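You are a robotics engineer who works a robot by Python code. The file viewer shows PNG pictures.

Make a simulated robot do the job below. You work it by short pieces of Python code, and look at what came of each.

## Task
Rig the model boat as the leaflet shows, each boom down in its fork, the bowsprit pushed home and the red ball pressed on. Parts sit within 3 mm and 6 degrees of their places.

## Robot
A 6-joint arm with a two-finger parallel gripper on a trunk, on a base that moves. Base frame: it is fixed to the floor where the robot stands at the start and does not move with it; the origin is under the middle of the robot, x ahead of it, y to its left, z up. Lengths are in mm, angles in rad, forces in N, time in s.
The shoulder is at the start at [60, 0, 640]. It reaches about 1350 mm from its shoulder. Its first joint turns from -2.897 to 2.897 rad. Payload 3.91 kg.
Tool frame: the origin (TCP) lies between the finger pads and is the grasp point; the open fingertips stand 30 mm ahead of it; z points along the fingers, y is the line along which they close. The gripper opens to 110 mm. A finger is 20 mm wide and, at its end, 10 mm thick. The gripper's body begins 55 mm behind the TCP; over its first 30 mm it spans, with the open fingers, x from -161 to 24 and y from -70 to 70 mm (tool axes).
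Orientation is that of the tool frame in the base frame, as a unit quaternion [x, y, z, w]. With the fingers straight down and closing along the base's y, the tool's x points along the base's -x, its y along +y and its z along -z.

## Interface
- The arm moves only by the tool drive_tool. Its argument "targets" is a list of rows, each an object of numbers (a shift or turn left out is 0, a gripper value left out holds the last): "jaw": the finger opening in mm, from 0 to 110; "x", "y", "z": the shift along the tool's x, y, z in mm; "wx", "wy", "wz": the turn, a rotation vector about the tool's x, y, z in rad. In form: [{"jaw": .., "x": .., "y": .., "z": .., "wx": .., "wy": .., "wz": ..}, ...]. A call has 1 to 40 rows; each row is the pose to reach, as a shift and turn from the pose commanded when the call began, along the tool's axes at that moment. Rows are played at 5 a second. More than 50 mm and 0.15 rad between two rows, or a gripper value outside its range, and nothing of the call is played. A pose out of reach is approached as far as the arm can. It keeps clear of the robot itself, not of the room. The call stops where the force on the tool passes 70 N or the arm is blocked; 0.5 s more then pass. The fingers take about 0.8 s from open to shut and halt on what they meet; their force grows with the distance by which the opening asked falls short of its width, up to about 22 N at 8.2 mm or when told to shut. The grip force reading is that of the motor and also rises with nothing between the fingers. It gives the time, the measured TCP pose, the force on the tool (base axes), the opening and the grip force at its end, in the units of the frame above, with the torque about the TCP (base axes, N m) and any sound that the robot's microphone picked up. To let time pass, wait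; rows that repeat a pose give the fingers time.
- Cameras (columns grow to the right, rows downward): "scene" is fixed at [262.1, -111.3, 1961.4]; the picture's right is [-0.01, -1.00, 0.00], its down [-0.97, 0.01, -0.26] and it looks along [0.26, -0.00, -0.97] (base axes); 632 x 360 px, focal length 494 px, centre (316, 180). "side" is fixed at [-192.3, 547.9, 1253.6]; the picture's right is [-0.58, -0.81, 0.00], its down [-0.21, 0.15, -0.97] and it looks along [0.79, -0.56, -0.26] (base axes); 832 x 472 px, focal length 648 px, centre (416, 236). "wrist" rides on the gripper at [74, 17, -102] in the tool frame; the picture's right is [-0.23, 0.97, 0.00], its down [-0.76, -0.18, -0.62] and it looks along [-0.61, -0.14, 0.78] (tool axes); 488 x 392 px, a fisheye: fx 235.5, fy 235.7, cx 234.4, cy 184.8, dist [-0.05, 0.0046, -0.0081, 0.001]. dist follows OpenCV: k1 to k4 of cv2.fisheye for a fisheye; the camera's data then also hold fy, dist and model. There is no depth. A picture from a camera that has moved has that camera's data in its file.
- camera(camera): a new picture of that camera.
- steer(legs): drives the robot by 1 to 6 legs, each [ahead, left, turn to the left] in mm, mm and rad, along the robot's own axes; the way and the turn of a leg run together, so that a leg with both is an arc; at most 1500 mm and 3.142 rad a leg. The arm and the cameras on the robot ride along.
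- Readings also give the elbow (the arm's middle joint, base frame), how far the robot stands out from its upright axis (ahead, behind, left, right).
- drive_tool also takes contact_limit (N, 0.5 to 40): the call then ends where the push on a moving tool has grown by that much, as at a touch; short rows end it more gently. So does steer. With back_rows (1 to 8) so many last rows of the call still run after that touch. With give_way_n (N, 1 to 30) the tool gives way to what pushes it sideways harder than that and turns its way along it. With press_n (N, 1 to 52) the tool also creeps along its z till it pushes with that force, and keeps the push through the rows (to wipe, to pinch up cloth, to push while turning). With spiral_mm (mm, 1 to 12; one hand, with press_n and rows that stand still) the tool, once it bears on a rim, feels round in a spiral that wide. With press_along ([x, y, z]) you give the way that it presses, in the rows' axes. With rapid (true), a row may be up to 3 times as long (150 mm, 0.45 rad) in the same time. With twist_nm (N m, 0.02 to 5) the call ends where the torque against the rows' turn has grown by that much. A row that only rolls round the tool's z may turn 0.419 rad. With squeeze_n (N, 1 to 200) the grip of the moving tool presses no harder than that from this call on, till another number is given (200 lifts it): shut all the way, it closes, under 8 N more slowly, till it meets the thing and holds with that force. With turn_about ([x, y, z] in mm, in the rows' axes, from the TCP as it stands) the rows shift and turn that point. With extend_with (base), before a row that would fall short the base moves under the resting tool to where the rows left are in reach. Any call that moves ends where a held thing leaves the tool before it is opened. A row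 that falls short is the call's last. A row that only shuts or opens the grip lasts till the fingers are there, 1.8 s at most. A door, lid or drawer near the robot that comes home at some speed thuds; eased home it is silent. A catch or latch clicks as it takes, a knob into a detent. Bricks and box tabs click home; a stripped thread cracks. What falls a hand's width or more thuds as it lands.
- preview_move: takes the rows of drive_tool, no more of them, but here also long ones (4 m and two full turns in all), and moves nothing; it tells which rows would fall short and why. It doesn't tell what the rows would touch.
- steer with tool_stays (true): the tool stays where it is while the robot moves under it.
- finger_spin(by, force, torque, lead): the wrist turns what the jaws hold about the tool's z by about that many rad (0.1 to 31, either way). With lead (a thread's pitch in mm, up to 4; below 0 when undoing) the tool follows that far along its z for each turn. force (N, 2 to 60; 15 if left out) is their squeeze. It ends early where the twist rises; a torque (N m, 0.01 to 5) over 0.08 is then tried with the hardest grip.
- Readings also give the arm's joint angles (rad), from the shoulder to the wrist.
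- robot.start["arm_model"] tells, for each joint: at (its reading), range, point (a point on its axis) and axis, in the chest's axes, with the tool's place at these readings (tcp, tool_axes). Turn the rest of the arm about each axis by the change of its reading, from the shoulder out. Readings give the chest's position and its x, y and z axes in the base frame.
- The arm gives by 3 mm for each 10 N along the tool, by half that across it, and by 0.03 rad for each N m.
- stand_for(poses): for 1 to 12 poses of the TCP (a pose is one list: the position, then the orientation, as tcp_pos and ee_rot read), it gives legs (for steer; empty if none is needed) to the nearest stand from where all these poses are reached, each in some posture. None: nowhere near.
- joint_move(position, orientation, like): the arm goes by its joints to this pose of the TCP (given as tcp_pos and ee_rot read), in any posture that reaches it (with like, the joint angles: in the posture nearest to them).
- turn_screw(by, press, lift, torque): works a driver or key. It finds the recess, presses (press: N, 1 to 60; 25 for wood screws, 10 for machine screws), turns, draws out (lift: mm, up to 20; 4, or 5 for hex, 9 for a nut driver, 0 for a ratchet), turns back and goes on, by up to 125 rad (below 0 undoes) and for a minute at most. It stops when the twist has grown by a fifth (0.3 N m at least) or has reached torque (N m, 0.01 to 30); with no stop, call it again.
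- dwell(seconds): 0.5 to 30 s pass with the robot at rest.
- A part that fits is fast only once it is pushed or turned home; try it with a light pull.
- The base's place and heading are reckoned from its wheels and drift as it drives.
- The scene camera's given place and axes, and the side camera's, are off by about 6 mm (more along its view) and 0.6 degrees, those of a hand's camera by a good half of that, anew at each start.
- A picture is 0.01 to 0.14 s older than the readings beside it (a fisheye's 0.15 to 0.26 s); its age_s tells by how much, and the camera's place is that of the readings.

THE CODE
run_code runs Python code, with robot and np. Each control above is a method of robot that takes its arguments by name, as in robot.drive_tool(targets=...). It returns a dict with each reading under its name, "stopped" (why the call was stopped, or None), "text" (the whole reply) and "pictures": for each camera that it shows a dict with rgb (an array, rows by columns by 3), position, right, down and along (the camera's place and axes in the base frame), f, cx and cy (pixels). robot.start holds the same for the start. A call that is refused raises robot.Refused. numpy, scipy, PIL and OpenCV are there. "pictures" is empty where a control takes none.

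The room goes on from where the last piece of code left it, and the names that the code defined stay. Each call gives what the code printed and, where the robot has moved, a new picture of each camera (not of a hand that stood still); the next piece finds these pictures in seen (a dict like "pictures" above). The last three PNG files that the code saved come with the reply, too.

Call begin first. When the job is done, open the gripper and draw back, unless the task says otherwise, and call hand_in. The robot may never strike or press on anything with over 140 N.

Request:
begin()

```text
The code runs in /workdir/runs/start0.
t: 0.0
tcp_pos: [312.4, -504.8, 1125.8]
ee_rot: [0.0, 1.0, 0.0, 0.0]
wrist_force: [-0.8, 0.3, -0.4]
wrist_torque: [-0.01, -0.01, 0.0]
grip_width: 110.0
finger_force: 0.0
joint angles: [1.112, -0.04, 0.0, 1.515, 0.0, 1.667, -1.112]
elbow: [69.4, -19.3, 1233.5]
robot x, y, heading: [-2.3, 0.8, -0.003]
stands out: [474.0, 305.0, 305.0, 576.0]
chest position: [61.0, -1.3, 639.2]
chest axes: [[1.0, 0.0, -0.0018], [0.0, 1.0, 0.0017], [0.0018, -0.0017, 1.0]]
at 0 s; pictures: scene, wrist, side
```

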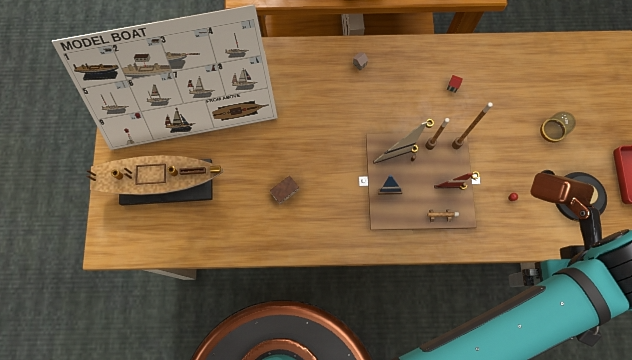

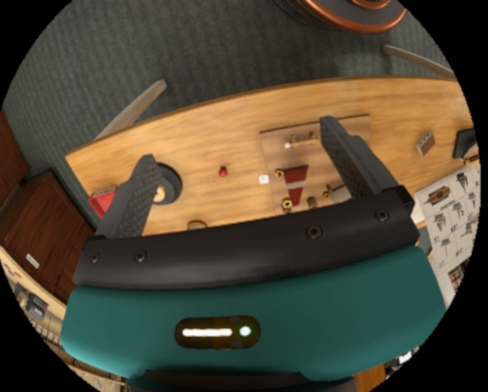

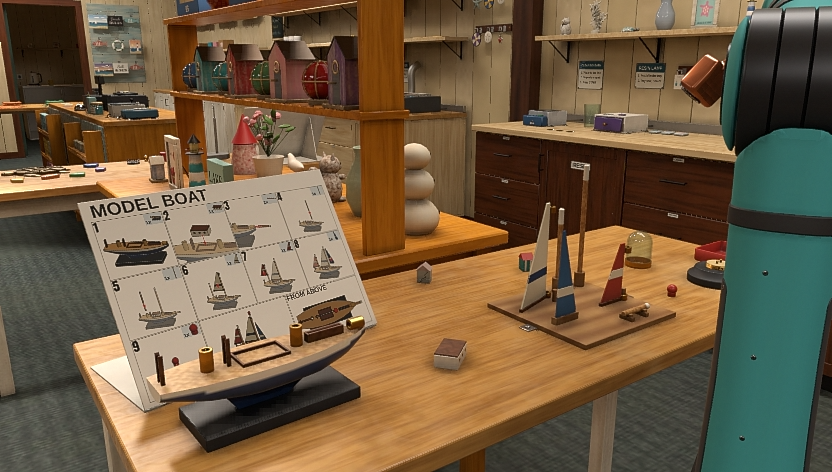

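```python
import cv2, time
from PIL import Image
print(robot.start.keys())
print(robot.start['text'])
print(robot.start['arm_model'])
P=robot.start['pictures']
for k,v in P.items():
    print(k,{a:(b if a!='rgb' else b.shape) for a,b in v.items()})
def up(rgb,box,s,name):
    x0,y0,x1,y1=box
    im=Image.fromarray(rgb[y0:y1,x0:x1]).resize((int((x1-x0)*s),int((y1-y0)*s)),Image.BICUBIC)
    im.save(name)
up(P['scene']['rgb'],(40,0,300,220),5,'a.png')
up(P['side']['rgb'],(60,150,400,460),4,'b.png')
up(P['side']['rgb'],(400,140,740,380),4,'c.png')
```

```text
dict_keys(['stopped', 'text', 't', 'tcp_pos', 'ee_rot', 'wrist_force', 'wrist_torque', 'grip_width', 'finger_force', 'joint angles', 'elbow', 'robot x, y, heading', 'stands out', 'chest position', 'chest axes', 'pictures', 'arm_model'])
t: 0.0
tcp_pos: [312.4, -504.8, 1125.8]
ee_rot: [0.0, 1.0, 0.0, 0.0]
wrist_force: [-0.8, 0.3, -0.4]
wrist_torque: [-0.01, -0.01, 0.0]
grip_width: 110.0
finger_force: 0.0
joint angles: [1.112, -0.04, 0.0, 1.515, 0.0, 1.667, -1.112]
elbow: [69.4, -19.3, 1233.5]
robot x, y, heading: [-2.3, 0.8, -0.003]
stands out: [474.0, 305.0, 305.0, 576.0]
chest position: [61.0, -1.3, 639.2]
chest axes: [[1.0, 0.0, -0.0018], [0.0, 1.0, 0.0017], [0.0018, -0.0017, 1.0]]
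{'at': [1.1116, -0.04067, 0.0, 1.51512, 0.00017, 1.66592, -1.1116], 'range': [[-2.86234, 2.86234], [-1.46608, 2.05949], [0.0, 0.0], [0.03491, 2.56563], [-2.86234, 2.86234], [-2.00713, 2.00713], [-3.00197, 3.00197]], 'point': [[-0.9, 0.8, -149.4], [-1.1, 1.1, 0.6], [-4.7, 7.8, 178.3], [7.6, -17.7, 594.9], [82.8, -169.9, 658.1], [246.9, -501.8, 694.7], [247.0, -502.0, 624.7]], 'axis': [[0.0018, -0.0017, -1.0], [0.8964, 0.4432, 0.0009], [0.0, 0.0, 0.0], [0.8964, 0.4432, 0.0009], [0.441, -0.8921, 0.0984], [0.8964, 0.4432, 0.001], [0.0024, -0.0026, -1.0]], 'slides': [False, False, False, False, False, False, False], 'tcp': [247.4, -502.4, 489.7], 'tool_axes': [[-1.0, -0.0001, -0.0024], [-0.0001, 1.0, -0.0026], [0.0024, -0.0026, -1.0]]}
scene {'position': array([ 262.1, -111.3, 1961.4]), 'right': array([-0.0095, -1.    ,  0.    ]), 'down': array([-0.9657,  0.0091, -0.2594]), 'along': array([ 0.2594, -0.0025, -0.9658]), 'f': 494.5, 'cx': 316.0, 'cy': 180.0, 'age_s': 0.05, 'rgb': (360, 632, 3)}
wrist {'position': array([ 237.7, -489.3, 1228.1]), 'right': array([ 2.282e-01,  9.736e-01, -1.000e-04]), 'down': array([ 0.762 , -0.1786,  0.6224]), 'along': array([ 0.606 , -0.1422, -0.7827]), 'f': 235.5, 'cx': 234.4, 'cy': 184.8, 'fy': 235.7, 'dist': array([-0.05  ,  0.0046, -0.0081,  0.001 ]), 'model': 'fisheye', 'age_s': 0.193, 'rgb': (392, 488, 3)}
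side {'position': array([-192.3,  547.9, 1253.6]), 'right': array([-0.5797, -0.8148,  0.    ]), 'down': array([-0.2106,  0.1498, -0.966 ]), 'along': array([ 0.7871, -0.56  , -0.2585]), 'f': 648.4, 'cx': 416.0, 'cy': 236.0, 'age_s': 0.041, 'rgb': (472, 832, 3)}
at 0 s; pictures: a.png, b.png, c.png
```

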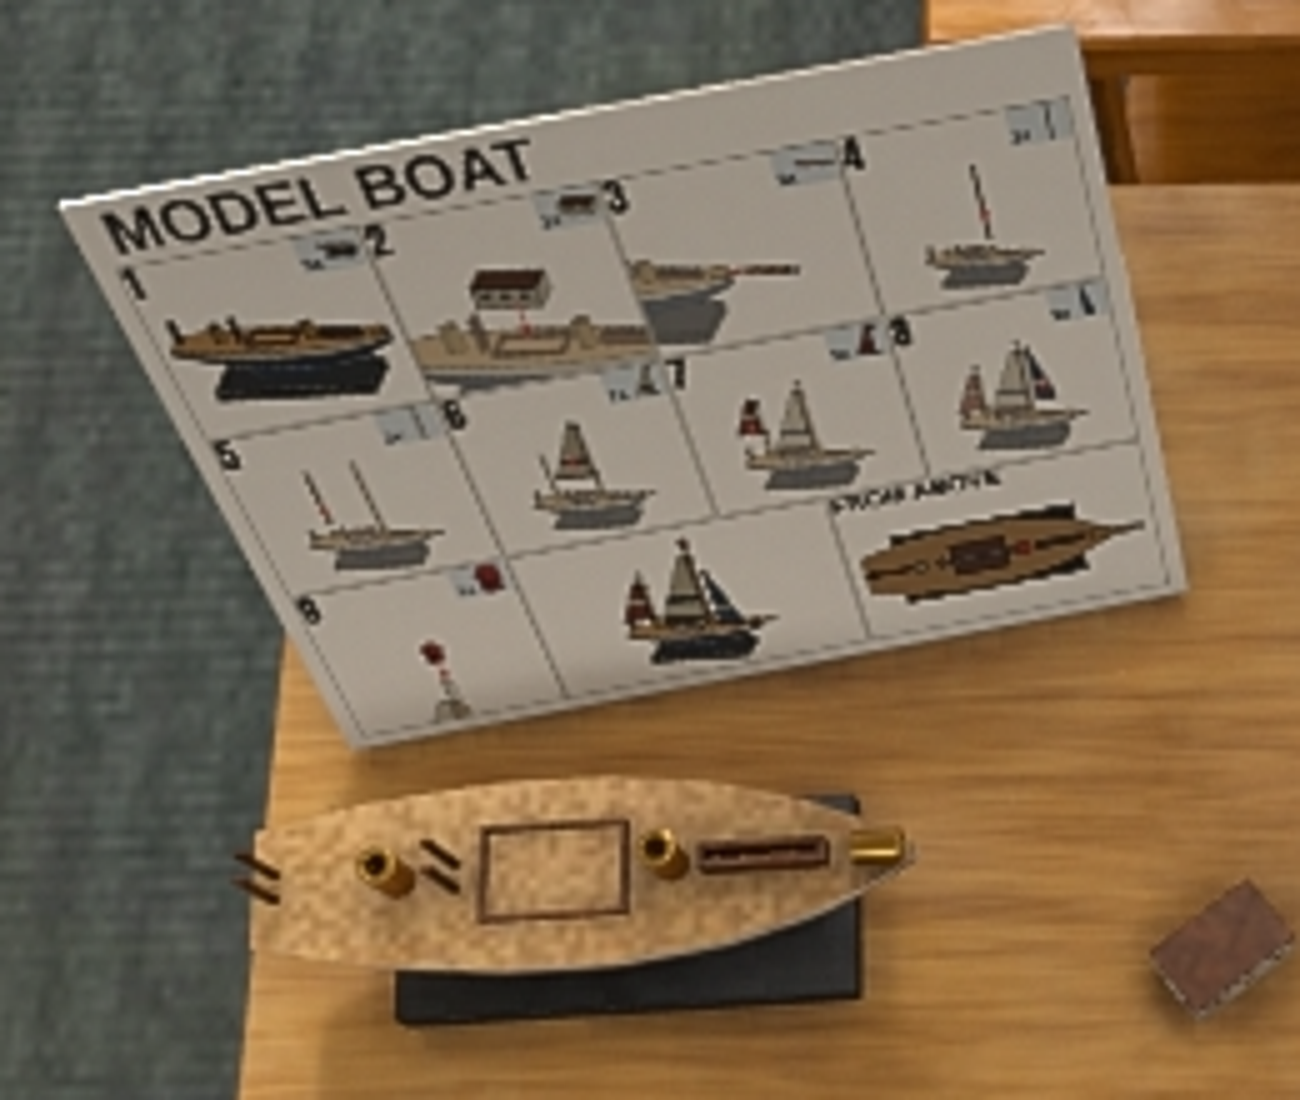

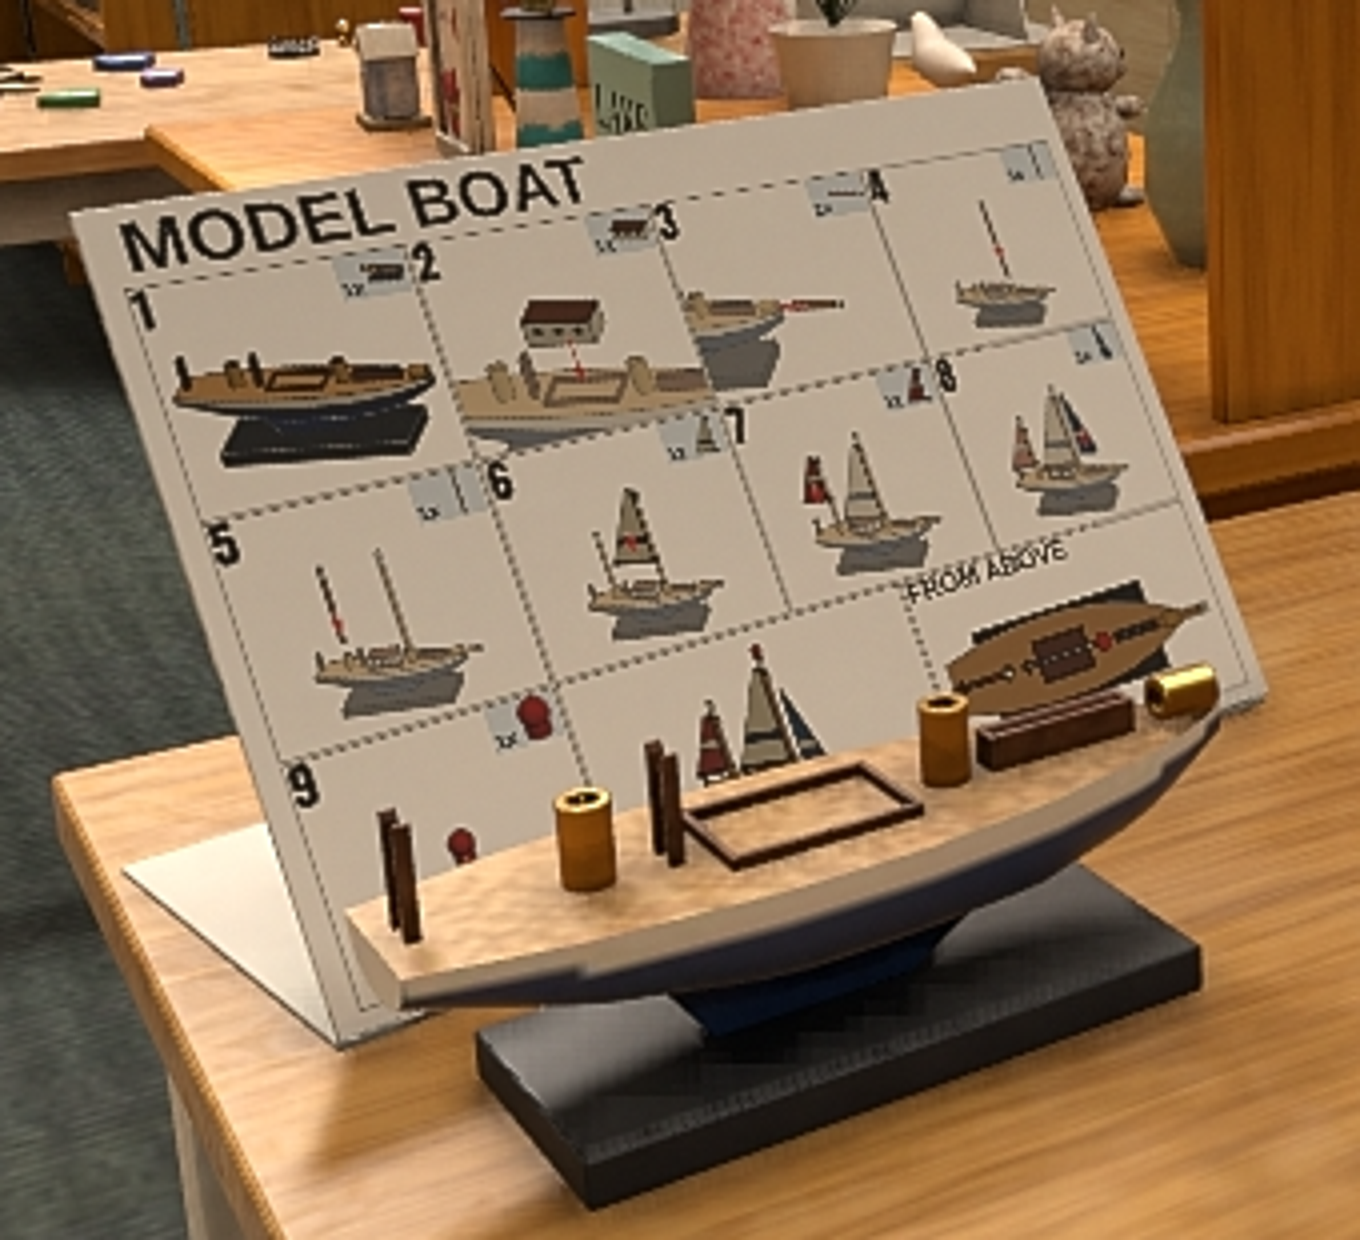

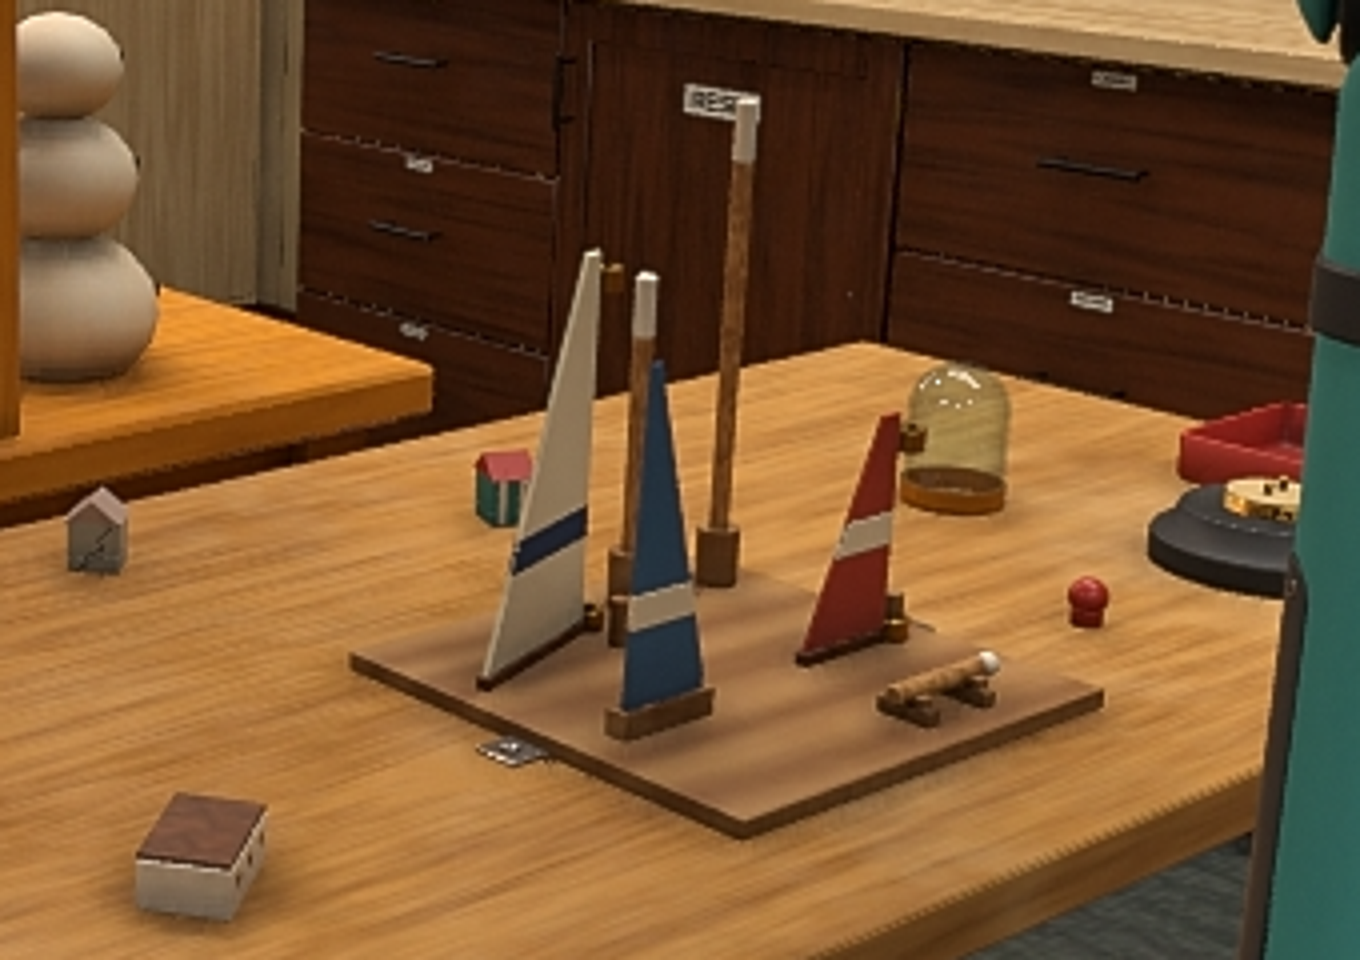

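```python
from scipy.spatial.transform import Rotation as Rot
def ray(c,u,v):
    if c.get('model')=='fisheye':
        K=np.array([[c['f'],0,c['cx']],[0,c['fy'],c['cy']],[0,0,1]])
        x=(u-c['cx'])/c['f']; y=(v-c['cy'])/c['fy']
        td=np.hypot(x,y); th=td; k=c['dist']
        for _ in range(30):
            th=td/(1+k[0]*th**2+k[1]*th**4+k[2]*th**6+k[3]*th**8)
        s=np.sin(th)/max(td,1e-9)
        d=np.array([x*s,y*s,np.cos(th)])
    else:
        d=np.array([(u-c['cx'])/c['f'],(v-c['cy'])/c['f'],1.])
    w=d[0]*c['right']+d[1]*c['down']+d[2]*c['along']
    return np.array(c['position'],float),w/np.linalg.norm(w)
def proj(c,p):
    p=np.asarray(p,float)-c['position']
    x,y,z=p@c['right'],p@c['down'],p@c['along']
    if c.get('model')=='fisheye':
        r=np.hypot(x,y); th=np.arctan2(r,z); k=c['dist']
        td=th*(1+k[0]*th**2+k[1]*th**4+k[2]*th**6+k[3]*th**8)
        r=np.maximum(r,1e-9)
        return np.stack([c['cx']+c['f']*td*x/r,c['cy']+c['fy']*td*y/r],-1)
    return np.stack([c['cx']+c['f']*x/z,c['cy']+c['f']*y/z],-1)
def tri(obs):
    A=np.zeros((3,3));b=np.zeros(3);rs=[]
    for c,u,v in obs:
        o,d=ray(c,u,v);M=np.eye(3)-np.outer(d,d);A+=M;b+=M@o;rs.append((o,d))
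    p=np.linalg.solve(A,b)
    return p,[round(float(np.linalg.norm(np.cross(p-o,d))),2) for o,d in rs]
def onz(c,u,v,z):
    o,d=ray(c,u,v);return o+d*(z-o[2])/d[2]
np.set_printoptions(precision=2,suppress=True,linewidth=150)
S0=P['scene'];D0=P['side']
up(P['scene']['rgb'],(340,40,600,250),5,'a.png')
def sA(x,y): return (S0,40+x/5-.5,y/5-.5)
def dB(x,y): return (D0,60+x/4-.5,150+y/4-.5)
def dC(x,y): return (D0,400+x/4-.5,140+y/4-.5)
print('aft socket',tri([sA(376,863),dB(582,799)]))
print('fore socket',tri([sA(657,846),dB(943,704)]))
print('base corner',tri([sA(397,1012),dB(591,1162)]))
print('base corner',tri([sA(860,990),dB(1200,946)]))
print('leaf TL',tri([sA(61,203),dB(70,213)]))
print('leaf TR',tri([sA(1078,28),dB(1038,78)]))
print('leaf BL',tri([sA(358,748),dB(340,1046)]))
print('leaf BR',tri([sA(1187,592),dB(1267,698)]))
print('ball',tri([(S0,513,196.5),dC(1087,595)]))
print('mast tall',tri([(S0,490,104),dC(747,100)]))
print('mast short',tri([(S0,447,119),dC(646,276)]))
print('board corner',tri([(S0,370.5,228.5),dC(745,820)]))
```

```text
aft socket (array([566.99, 331.06, 908.44]), [0.48, 0.48])
fore socket (array([573.22, 206.58, 908.03]), [1.31, 1.31])
base corner (array([520.03, 352.81, 813.37]), [1.75, 1.75])
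base corner (array([528.75, 133.91, 813.87]), [1.18, 1.18])
leaf TL (array([ 802.01,  420.15, 1065.04]), [0.26, 0.26])
leaf TR (array([ 878.28,    7.59, 1064.87]), [1.88, 1.88])
leaf BL (array([658.11, 391.92, 799.74]), [0.08, 0.08])
leaf BR (array([734.08, -19.92, 800.98]), [3.16, 3.16])
ball (array([ 521.04, -586.  ,  813.38]), [5.06, 5.06])
mast tall (array([ 652.54, -460.26, 1059.67]), [4.23, 4.23])
mast short (array([ 654.21, -396.48,  978.88]), [4.36, 4.36])
board corner (array([ 448.87, -244.21,  807.56]), [4.61, 4.61])
at 0 s; pictures: a.png
```

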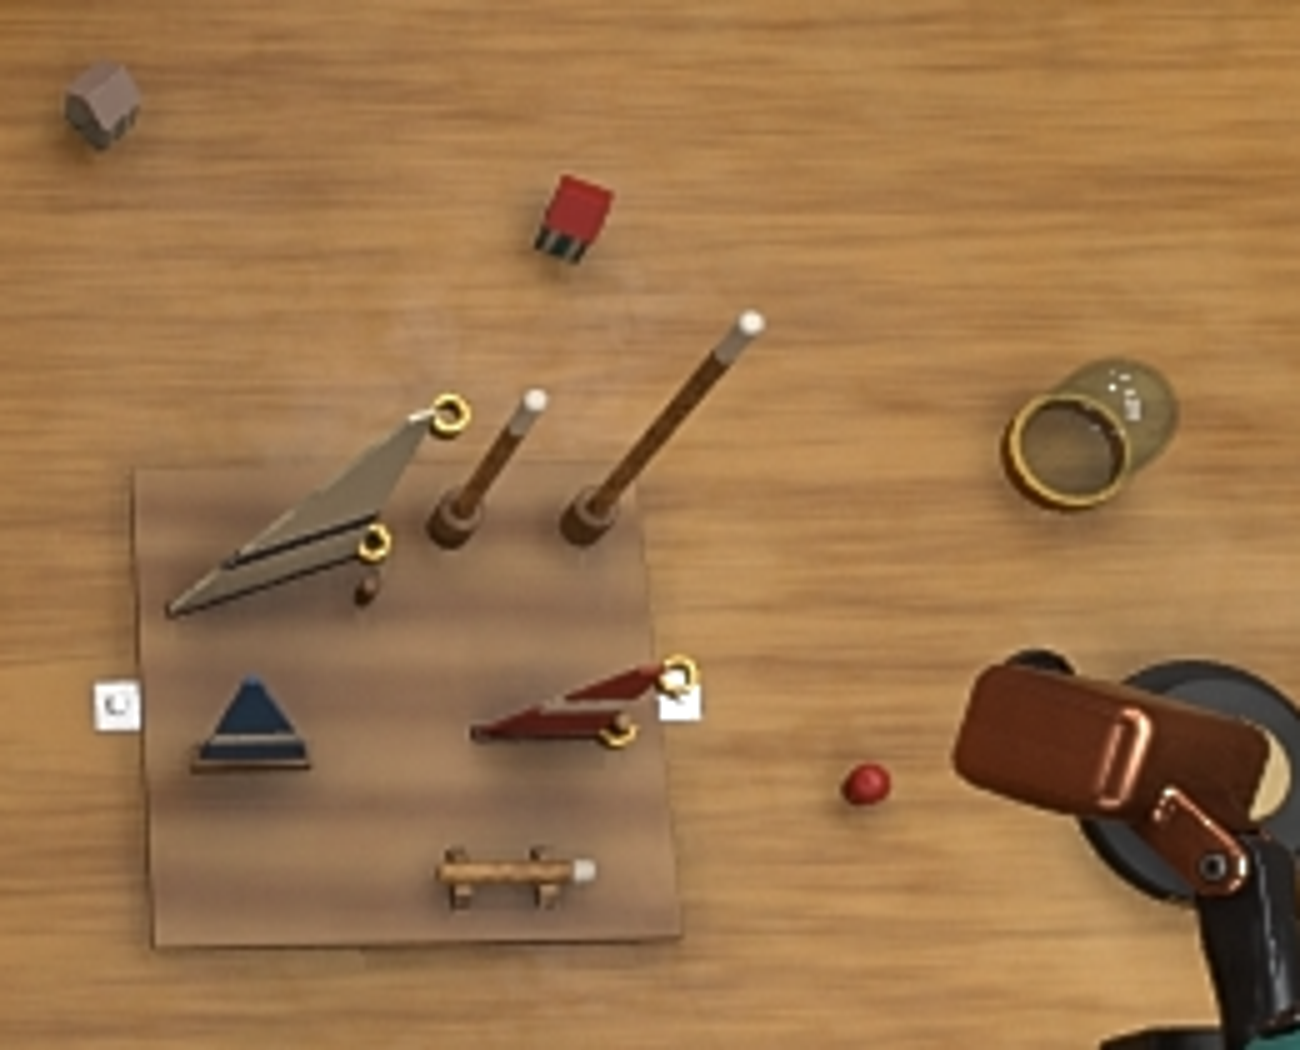

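```python
last=robot.start
def upd(r):
    global last
    last=r; return r
def pose():
    return np.array(last['tcp_pos'],float),Rot.from_quat(last['ee_rot']).as_matrix()
def st(r=None):
    r=r or last
    print('t',r['t'],'pos',r['tcp_pos'],'q',r['ee_rot'],'F',r['wrist_force'],'T',r['wrist_torque'],'w',r['grip_width'],'ff',r['finger_force'],'stop',r['stopped'])
    for l in r['text'].split('\n'):
        k=l.split(':')[0]
        if k not in ('t','tcp_pos','ee_rot','wrist_force','wrist_torque','grip_width','finger_force','joint angles','elbow','robot x, y, heading','stands out','chest position','chest axes'): print('   ',l)
def rows_to(p,R=None,step=40,rstep=0.12,jaw=None,hold=0):
    p0,R0=pose()
    if R is None: R=R0
    d=R0.T@(np.asarray(p,float)-p0); w=Rot.from_matrix(R0.T@R).as_rotvec()
    n=max(1,int(np.ceil(max(np.linalg.norm(d)/step,np.linalg.norm(w)/rstep))))
    rows=[]
    for i in list(range(1,n+1))+[n]*hold:
        f=i/n
        r=dict(zip(['x','y','z','wx','wy','wz'],[float(a) for a in list(d*f)+list(w*f)]))
        if jaw is not None: r['jaw']=float(jaw)
        rows.append(r)
    return rows
def move(p,R=None,step=40,rstep=0.12,jaw=None,hold=0,**kw):
    rows=rows_to(p,R,step,rstep,jaw,hold)
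    assert len(rows)<=40,len(rows)
    return upd(robot.drive_tool(targets=rows,**kw))
def prev(p,R=None):
    r=robot.preview_move(targets=rows_to(p,R,60,0.2)); print(r['text']); return r
def Rzy(z,y):
    z=np.array(z,float);z/=np.linalg.norm(z);y=np.array(y,float);y-=z*(y@z);y/=np.linalg.norm(y)
    return np.stack([np.cross(y,z),y,z],1)
def Rz(a): return Rot.from_euler('z',a,degrees=True).as_matrix()
Rdown=Rzy([0,0,-1],[0,1,0])
prev([520,-100,1130],Rdown)
r=move([520,-100,1130],Rdown); st(); print(r['joint angles'], r['pictures'].keys())
```

```text
every row is in reach
t 3.9 pos [515.5, -99.3, 1131.9] q [0.0, 1.0, 0.0, 0.0] F [-0.9, 0.3, -0.6] T [0.0, -0.02, 0.02] w 110.0 ff 0.0 stop None
    joints allow a turn about the tool's z of: [3.142, -2.793]
[0.213, -0.202, 0.0, 1.658, 0.0, 1.684, -0.213] dict_keys([])
at 4 s; pictures: scene, wrist, side
```

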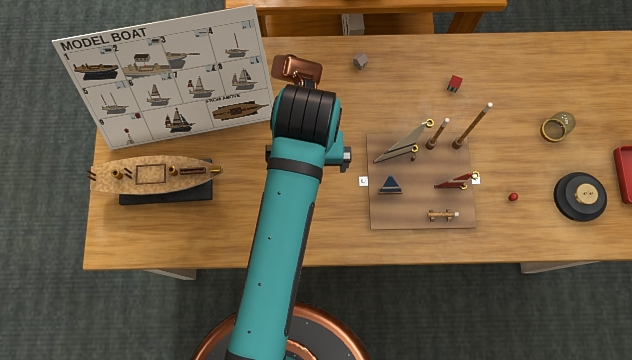

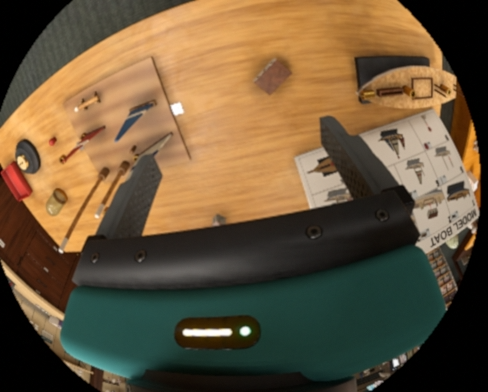

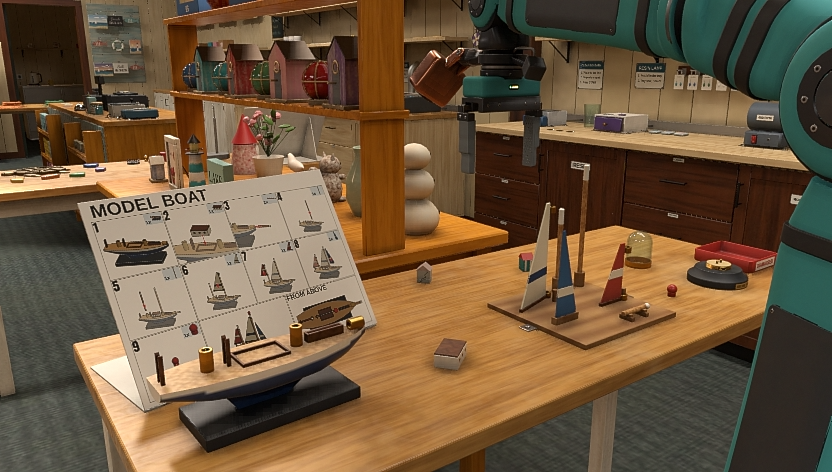

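```python
r=upd(robot.dwell(seconds=1)); st(); print(r['text'])
up(seen['side']['rgb'],(380,0,600,190),5,'a.png')
r=robot.camera(camera='wrist'); print(r['text']); print({k:v for k,v in r['pictures']['wrist'].items() if k!='rgb'})
up(r['pictures']['wrist']['rgb'],(0,0,488,392),3,'b.png')
```

```text
t 4.8 pos [515.7, -99.7, 1131.7] q [0.0, 1.0, 0.0, 0.0] F [-0.2, 0.3, 0.8] T [0.02, 0.01, 0.01] w 110.0 ff 0.1 stop None
    mean force: [-0.07, 0.08, 0.14]
t: 4.8
tcp_pos: [515.7, -99.7, 1131.7]
ee_rot: [0.0, 1.0, 0.0, 0.0]
wrist_force: [-0.2, 0.3, 0.8]
mean force: [-0.07, 0.08, 0.14]
wrist_torque: [0.02, 0.01, 0.01]
grip_width: 110.0
finger_force: 0.1
joint angles: [0.215, -0.201, 0.0, 1.658, 0.0, 1.684, -0.215]
elbow: [-9.4, 15.3, 1227.7]
robot x, y, heading: [-2.3, 0.8, -0.003]
stands out: [680.0, 305.0, 305.0, 305.0]
chest position: [62.2, -0.5, 639.3]
chest axes: [[1.0, 0.0, -0.002], [0.0, 1.0, 0.0002], [0.002, -0.0002, 1.0]]
taken
{'position': array([ 444.1,  -82. , 1232.3]), 'right': array([0.23, 0.97, 0.  ]), 'down': array([ 0.76, -0.18,  0.62]), 'along': array([ 0.61, -0.14, -0.78]), 'f': 235.5, 'cx': 234.4, 'cy': 184.8, 'fy': 235.7, 'dist': array([-0.05,  0.  , -0.01,  0.  ]), 'model': 'fisheye', 'age_s': 0.189}
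at 5 s; pictures: scene, wrist, side, a.png, b.png
```

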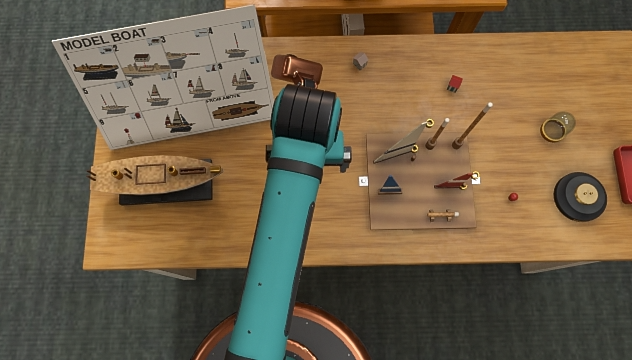

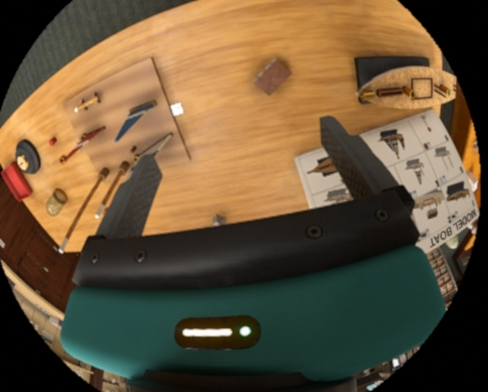

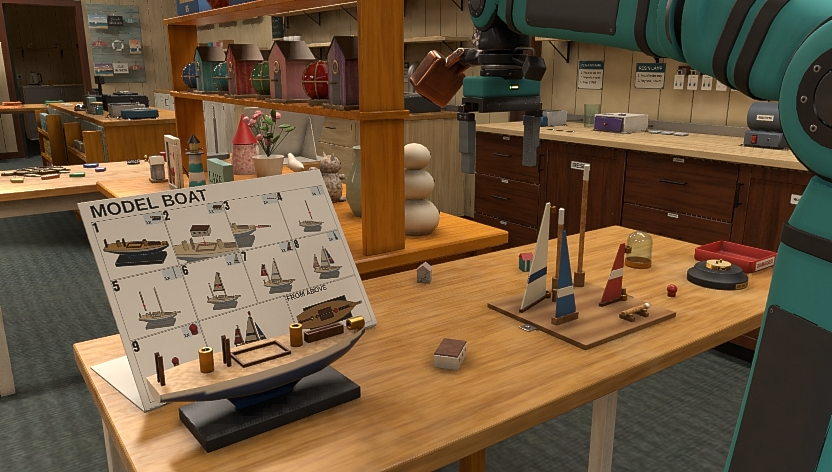

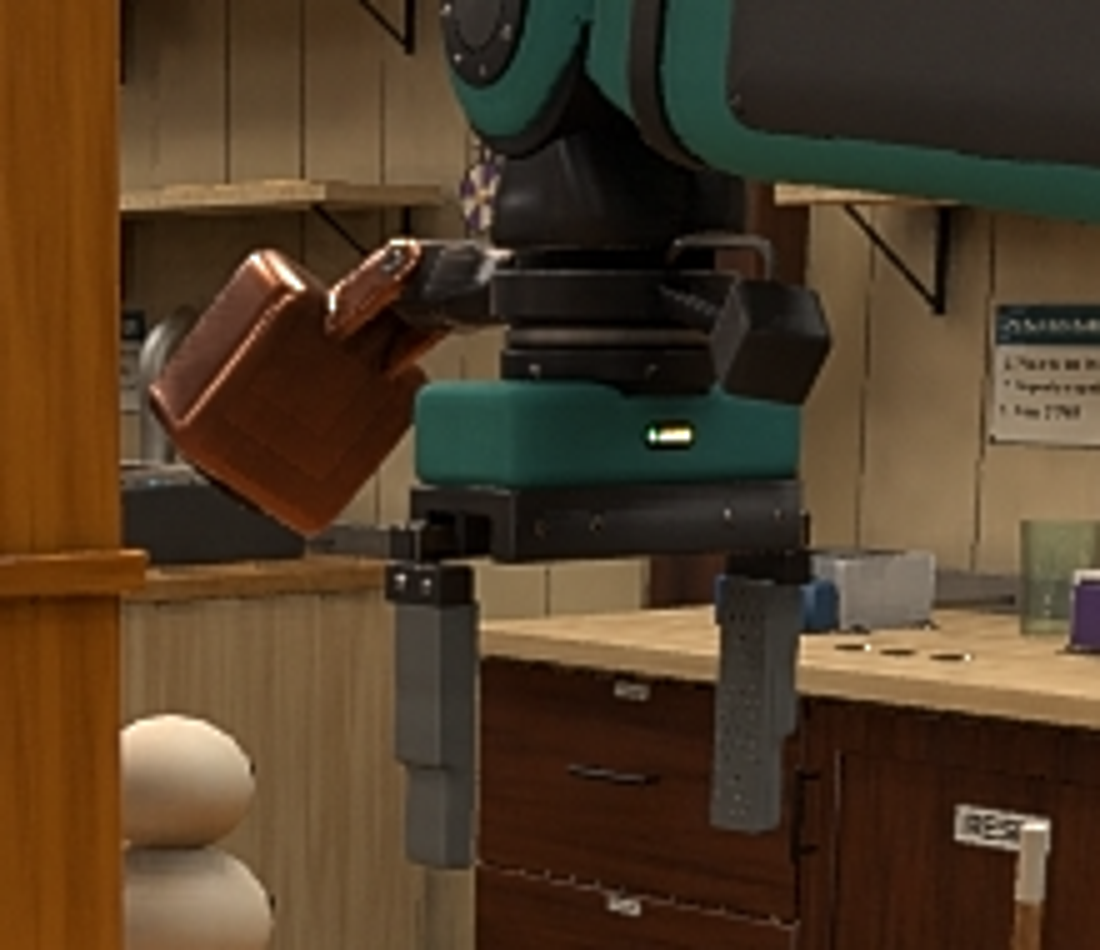

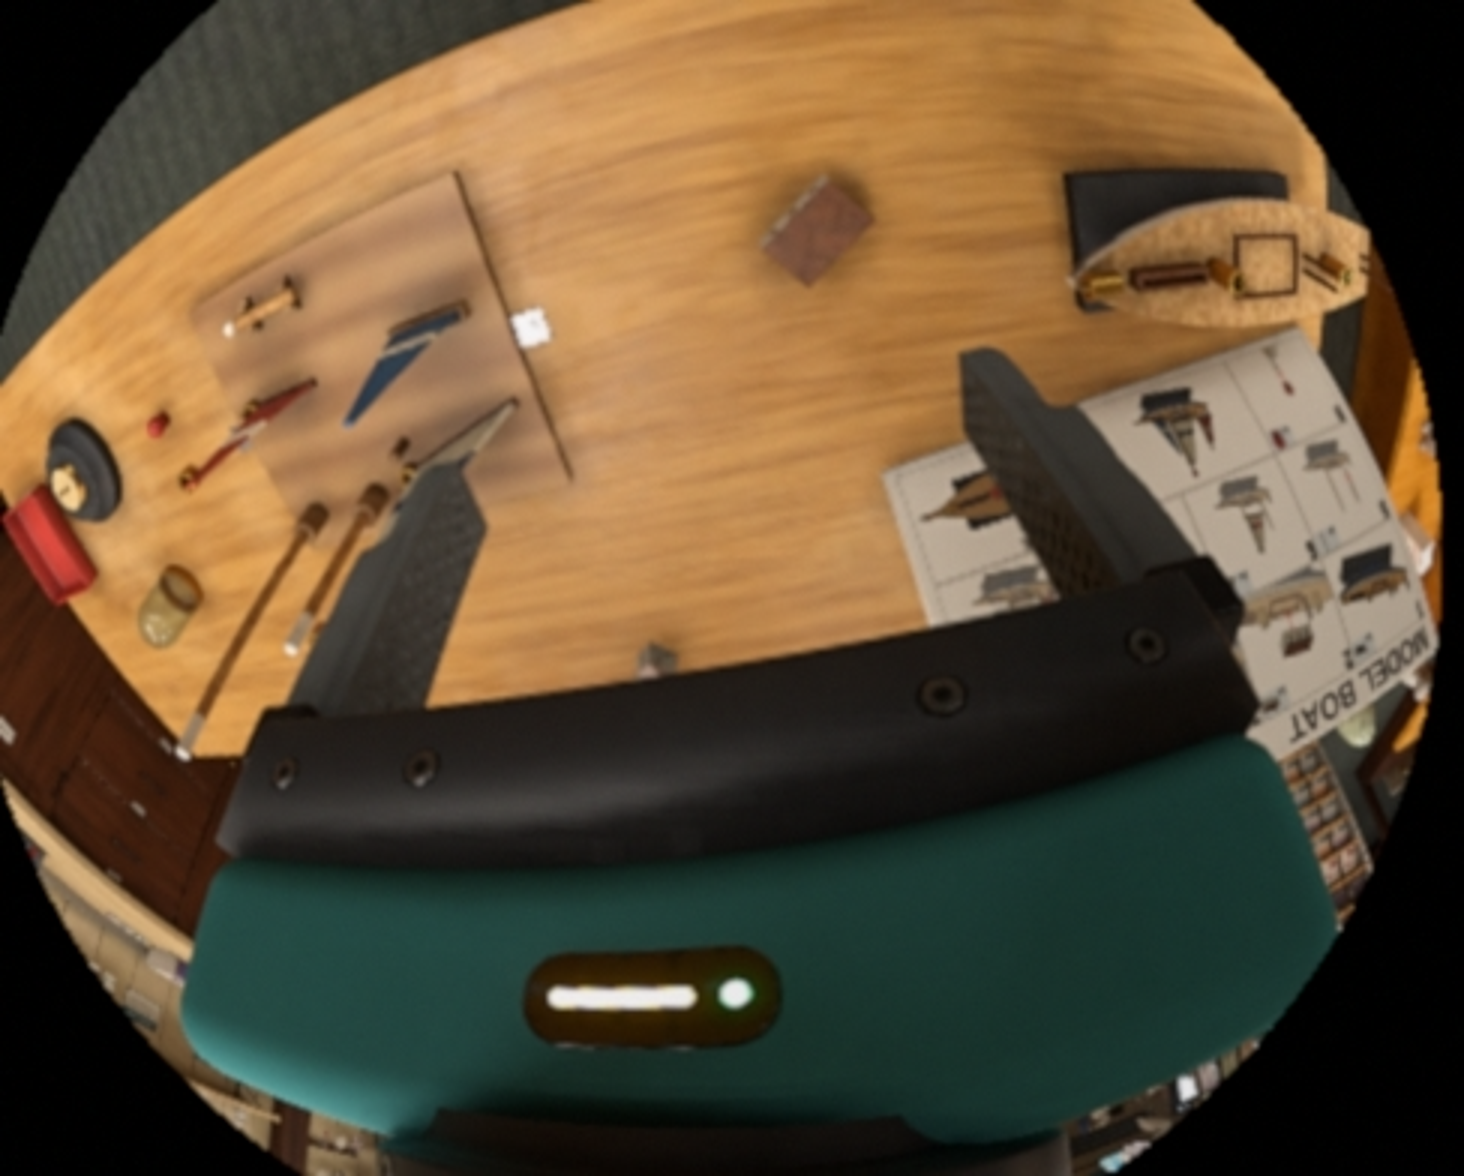

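```python
np.set_printoptions(precision=4,suppress=True,linewidth=170)
def camrel(c,rd):
    p=np.array(rd['tcp_pos']);R=Rot.from_quat(rd['ee_rot']).as_matrix()
    return R.T@(c['position']-p), R.T@np.stack([c['right'],c['down'],c['along']],1)
print(camrel(P['wrist'],robot.start))
print(camrel(r['pictures']['wrist'],last))
print(r.keys())
print(seen['wrist']['position'], last['ee_rot'])
for d in [(0,0,10),(0,0,-10),(10,0,0),(-10,0,0),(0,10,0),(0,-10,0)]:
    rr=upd(robot.drive_tool(targets=[dict(x=d[0],y=d[1],z=d[2])]*3))
    c=robot.camera(camera='wrist')['pictures']['wrist']
    print(d,rr['tcp_pos'],rr['ee_rot'],c['position'],camrel(c,rr)[0],rr['joint angles'],rr['chest position'])
```

```text
(array([  74.7,   15.5, -102.3]), array([[-0.2282, -0.762 , -0.606 ],
       [ 0.9736, -0.1786, -0.1422],
       [ 0.0001, -0.6224,  0.7827]]))
(array([  71.6,   17.7, -100.6]), array([[-0.2268, -0.7625, -0.606 ],
       [ 0.974 , -0.1782, -0.1403],
       [-0.0011, -0.622 ,  0.783 ]]))
dict_keys(['stopped', 'text', 'taken', 'pictures'])
[ 444.1  -82.  1232.3] [0.0, 1.0, 0.0, 0.0]
(0, 0, 10) [516.9, -99.0, 1121.1] [0.0, 1.0, 0.0, 0.0] [ 444.8  -82.1 1222.8] [  72.1   16.9 -101.7] [0.215, -0.204, 0.0, 1.679, 0.0, 1.667, -0.215] [62.1, -0.5, 639.3]
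(0, 0, -10) [517.3, -98.9, 1131.4] [0.0, 1.0, 0.001, 0.0] [ 445.2  -81.5 1235.1] [  72.1      17.6074 -103.665 ] [0.215, -0.201, 0.0, 1.656, 0.0, 1.684, -0.215] [62.2, -0.5, 639.3]
(10, 0, 0) [507.1, -99.0, 1130.6] [0.0, 1.0, 0.0, 0.0] [ 436.4  -82.1 1233.5] [  70.7   16.9 -102.9] [0.22, -0.215, 0.0, 1.67, 0.0, 1.686, -0.22] [62.1, -0.5, 639.3]
(-10, 0, 0) [517.2, -100.5, 1131.5] [0.0, 1.0, 0.0, 0.0] [ 444.1  -83.3 1233.6] [  73.1   17.2 -102.1] [0.216, -0.201, 0.0, 1.658, 0.0, 1.686, -0.216] [62.1, -0.5, 639.3]
(0, 10, 0) [517.3, -89.1, 1130.8] [0.0, 1.0, 0.0, 0.0] [ 446.1  -72.  1233.5] [  71.2   17.1 -102.7] [0.194, -0.202, 0.0, 1.66, 0.0, 1.684, -0.194] [62.2, -0.5, 639.3]
(0, -10, 0) [517.0, -100.5, 1132.3] [0.0, 1.0, 0.001, 0.0] [ 444.1  -83.9 1234.5] [  72.9      16.8044 -102.1666] [0.218, -0.199, 0.0, 1.656, 0.002, 1.684, -0.216] [62.2, -0.6, 639.3]
at 9 s; pictures: scene, wrist, side
```

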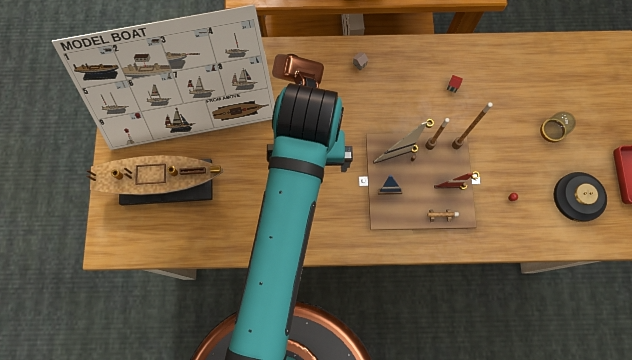

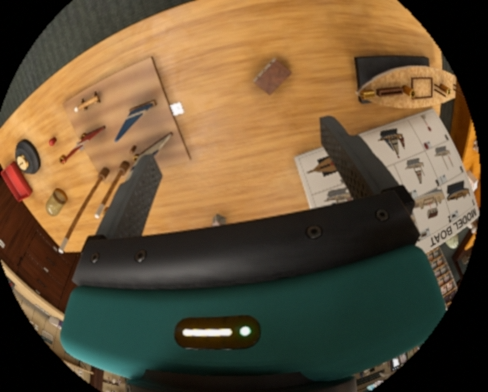

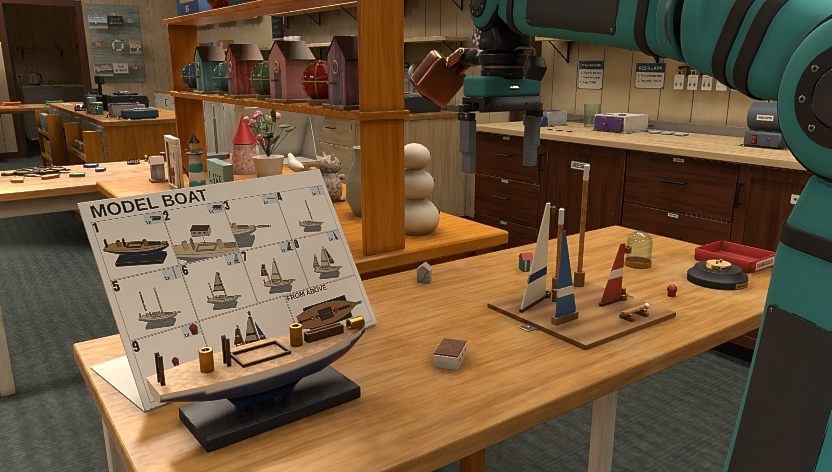

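```python
import pickle
cmdp=np.array([517.0,-99.5,1131.3]); cmdR=Rdown.copy()
LOG=[]
def rows_from(p,R=None,step=40,rstep=0.12,jaw=None,hold=0):
    p0,R0=cmdp,cmdR
    if R is None: R=R0
    d=R0.T@(np.asarray(p,float)-p0); w=Rot.from_matrix(R0.T@R).as_rotvec()
    n=max(1,int(np.ceil(max(np.linalg.norm(d)/step,np.linalg.norm(w)/rstep)-1e-9)))
    rows=[]
    for i in list(range(1,n+1))+[n]*hold:
        f=i/n
        r=dict(zip(['x','y','z','wx','wy','wz'],[float(a) for a in list(d*f)+list(w*f)]))
        if jaw is not None: r['jaw']=float(jaw)
        rows.append(r)
    return rows
class Stop(Exception): pass
def resync():
    global cmdp,cmdR
    cmdp,cmdR=pose()
def go(p=None,R=None,step=40,rstep=0.12,jaw=None,hold=1,quiet=True,soft=False,**kw):
    global cmdp,cmdR
    if p is None: p=cmdp
    if R is None: R=cmdR
    p=np.array(p,float)
    rows=rows_from(p,R,step,rstep,jaw,hold)
    assert len(rows)<=40,len(rows)
    r=upd(robot.drive_tool(targets=rows,**kw))
    pm,Rm=pose()
    err=pm-p; ea=np.degrees(Rot.from_matrix(Rm@R.T).as_rotvec())
    LOG.append((p.copy(),R.copy(),pm,Rm,r['stopped'],r['joint angles']))
    if r['stopped'] or any(k in kw for k in('press_n','give_way_n','back_rows')):
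        resync(); st()
        if not soft and r['stopped']: raise Stop(r['stopped'])
    else:
        cmdp,cmdR=p.copy(),R.copy()
        if not quiet or np.linalg.norm(err)>4 or 'sound' in r['text']: print('err',err.round(1),ea.round(2)); st()
    return r
def pv(p,R=None):
    r=robot.preview_move(targets=rows_from(p,R,60,0.2)); print(r['text']); return r
VIEWS={}
def snap(name,cams=('wrist',),wait=0.5):
    if wait: upd(robot.dwell(seconds=wait))
    v=dict(cmdp=cmdp.copy(),cmdR=cmdR.copy(),mp=pose()[0],mR=pose()[1],jaw=last['grip_width'],q=last['joint angles'])
    for c in cams: v[c]=robot.camera(camera=c)['pictures'][c]
    VIEWS[name]=v
    return v
def Rtilt(head,tilt):
    # fingers tilted from straight down towards heading (deg); camera is on the rear/under side
    return Rz(head)@Rot.from_euler('y',-tilt,degrees=True).as_matrix()@Rdown
print(Rtilt(0,40))
LB=np.array([658,392,800.]);LU=np.array([76,-412,0.]);LU/=np.linalg.norm(LU);LV=np.array([144,28,265.]);LV-=LU*(LU@LV);LV/=np.linalg.norm(LV);LN=np.cross(LU,LV);print(LN)
def rect(c,o,U,V,w,h,s):
    uu,vv=np.meshgrid(np.arange(0,w,1/s),np.arange(h,0,-1/s))
    pts=o+uu[...,None]*U+vv[...,None]*V
    m=proj(c,pts).astype(np.float32)
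    return cv2.remap(c['rgb'],m[...,0],m[...,1],cv2.INTER_CUBIC)
RL=Rtilt(10,45)
p1=LB+LU*300+LV*190+LN*80
print(p1)
go([560,60,1150],RL)
go(p1,RL,quiet=False)
v=snap('L1',('wrist','side','scene'))
Image.fromarray(rect(v['wrist'],LB,LU,LV,420,300,3.5)).save('a.png')
```

```text
[[-0.766   0.      0.6428]
 [ 0.      1.      0.    ]
 [-0.6428  0.     -0.766 ]]
[-0.8604 -0.1587  0.4843]
[ 734.0811  100.9729 1004.9754]
err [ 2.5  1.5 -0.9] [0.05 0.01 0.08]
t 13.2 pos [736.6, 102.5, 1004.1] q [-0.081, 0.92, 0.034, 0.381] F [0.7, -0.1, -0.2] T [-0.01, 0.01, -0.01] w 110.0 ff 0.0 stop None
    joints allow a turn about the tool's z of: [2.967, -2.967]
at 14 s; pictures: scene, wrist, side, a.png
```

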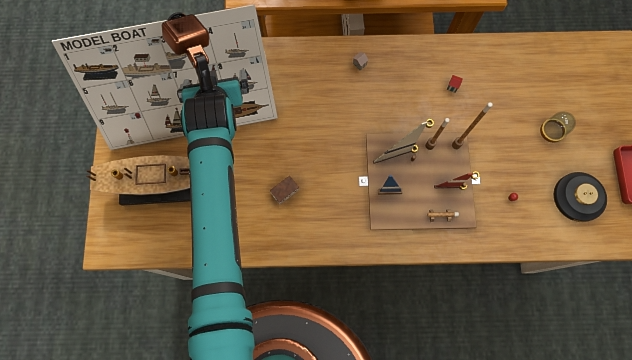

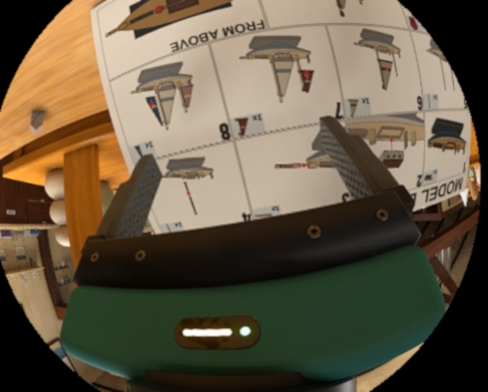

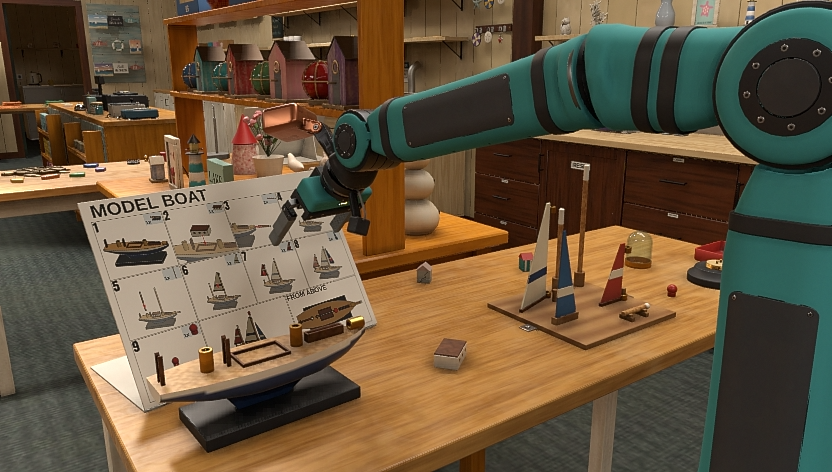

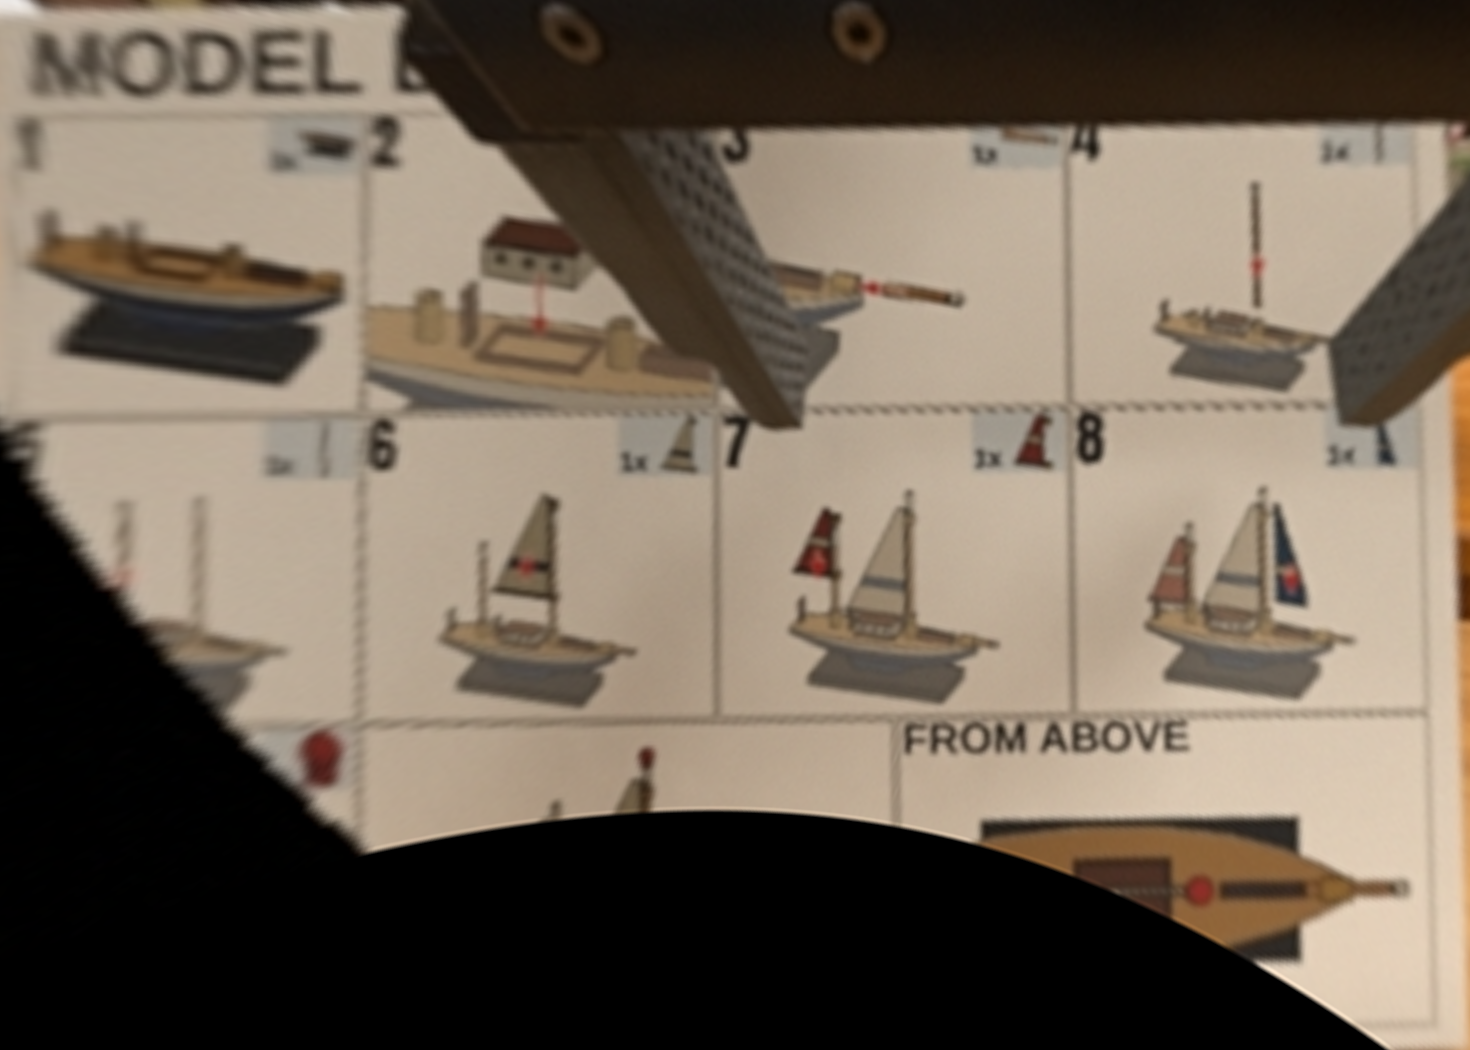

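```python
p2=LB+LU*150+LV*210+LN*75
go(p2,RL,quiet=False); v=snap('L2')
Image.fromarray(rect(v['wrist'],LB,LU,LV,420,300,3.5)).save('a.png')
RL2=Rtilt(10,25)
p3=LB+LU*200+LV*110+LN*85; print(p3)
go(p3,RL2,quiet=False); v=snap('L3',('wrist','side','scene'))
Image.fromarray(rect(v['wrist'],LB,LU,LV,420,200,3.5)).save('b.png')
```

```text
err [ 0.  -1.1 -2.5] [-0.06  0.    0.04]
t 15.6 pos [720.7, 249.9, 1017.6] q [-0.081, 0.92, 0.033, 0.381] F [0.6, -0.4, 0.1] T [0.02, -0.01, 0.05] w 110.0 ff 0.0 stop None
    joints allow a turn about the tool's z of: [2.618, -3.316]
[673.5374 191.4918 937.4047]
err [ 0.1 -1.1 -1.2] [0.21 0.32 0.04]
t 17.2 pos [673.6, 190.4, 936.2] q [-0.085, 0.973, 0.021, 0.213] F [-0.6, -0.1, -0.5] T [0.02, -0.02, -0.02] w 110.0 ff 0.1 stop None
    joints allow a turn about the tool's z of: [2.793, -3.142]
at 18 s; pictures: scene, wrist, side, a.png, b.png
```

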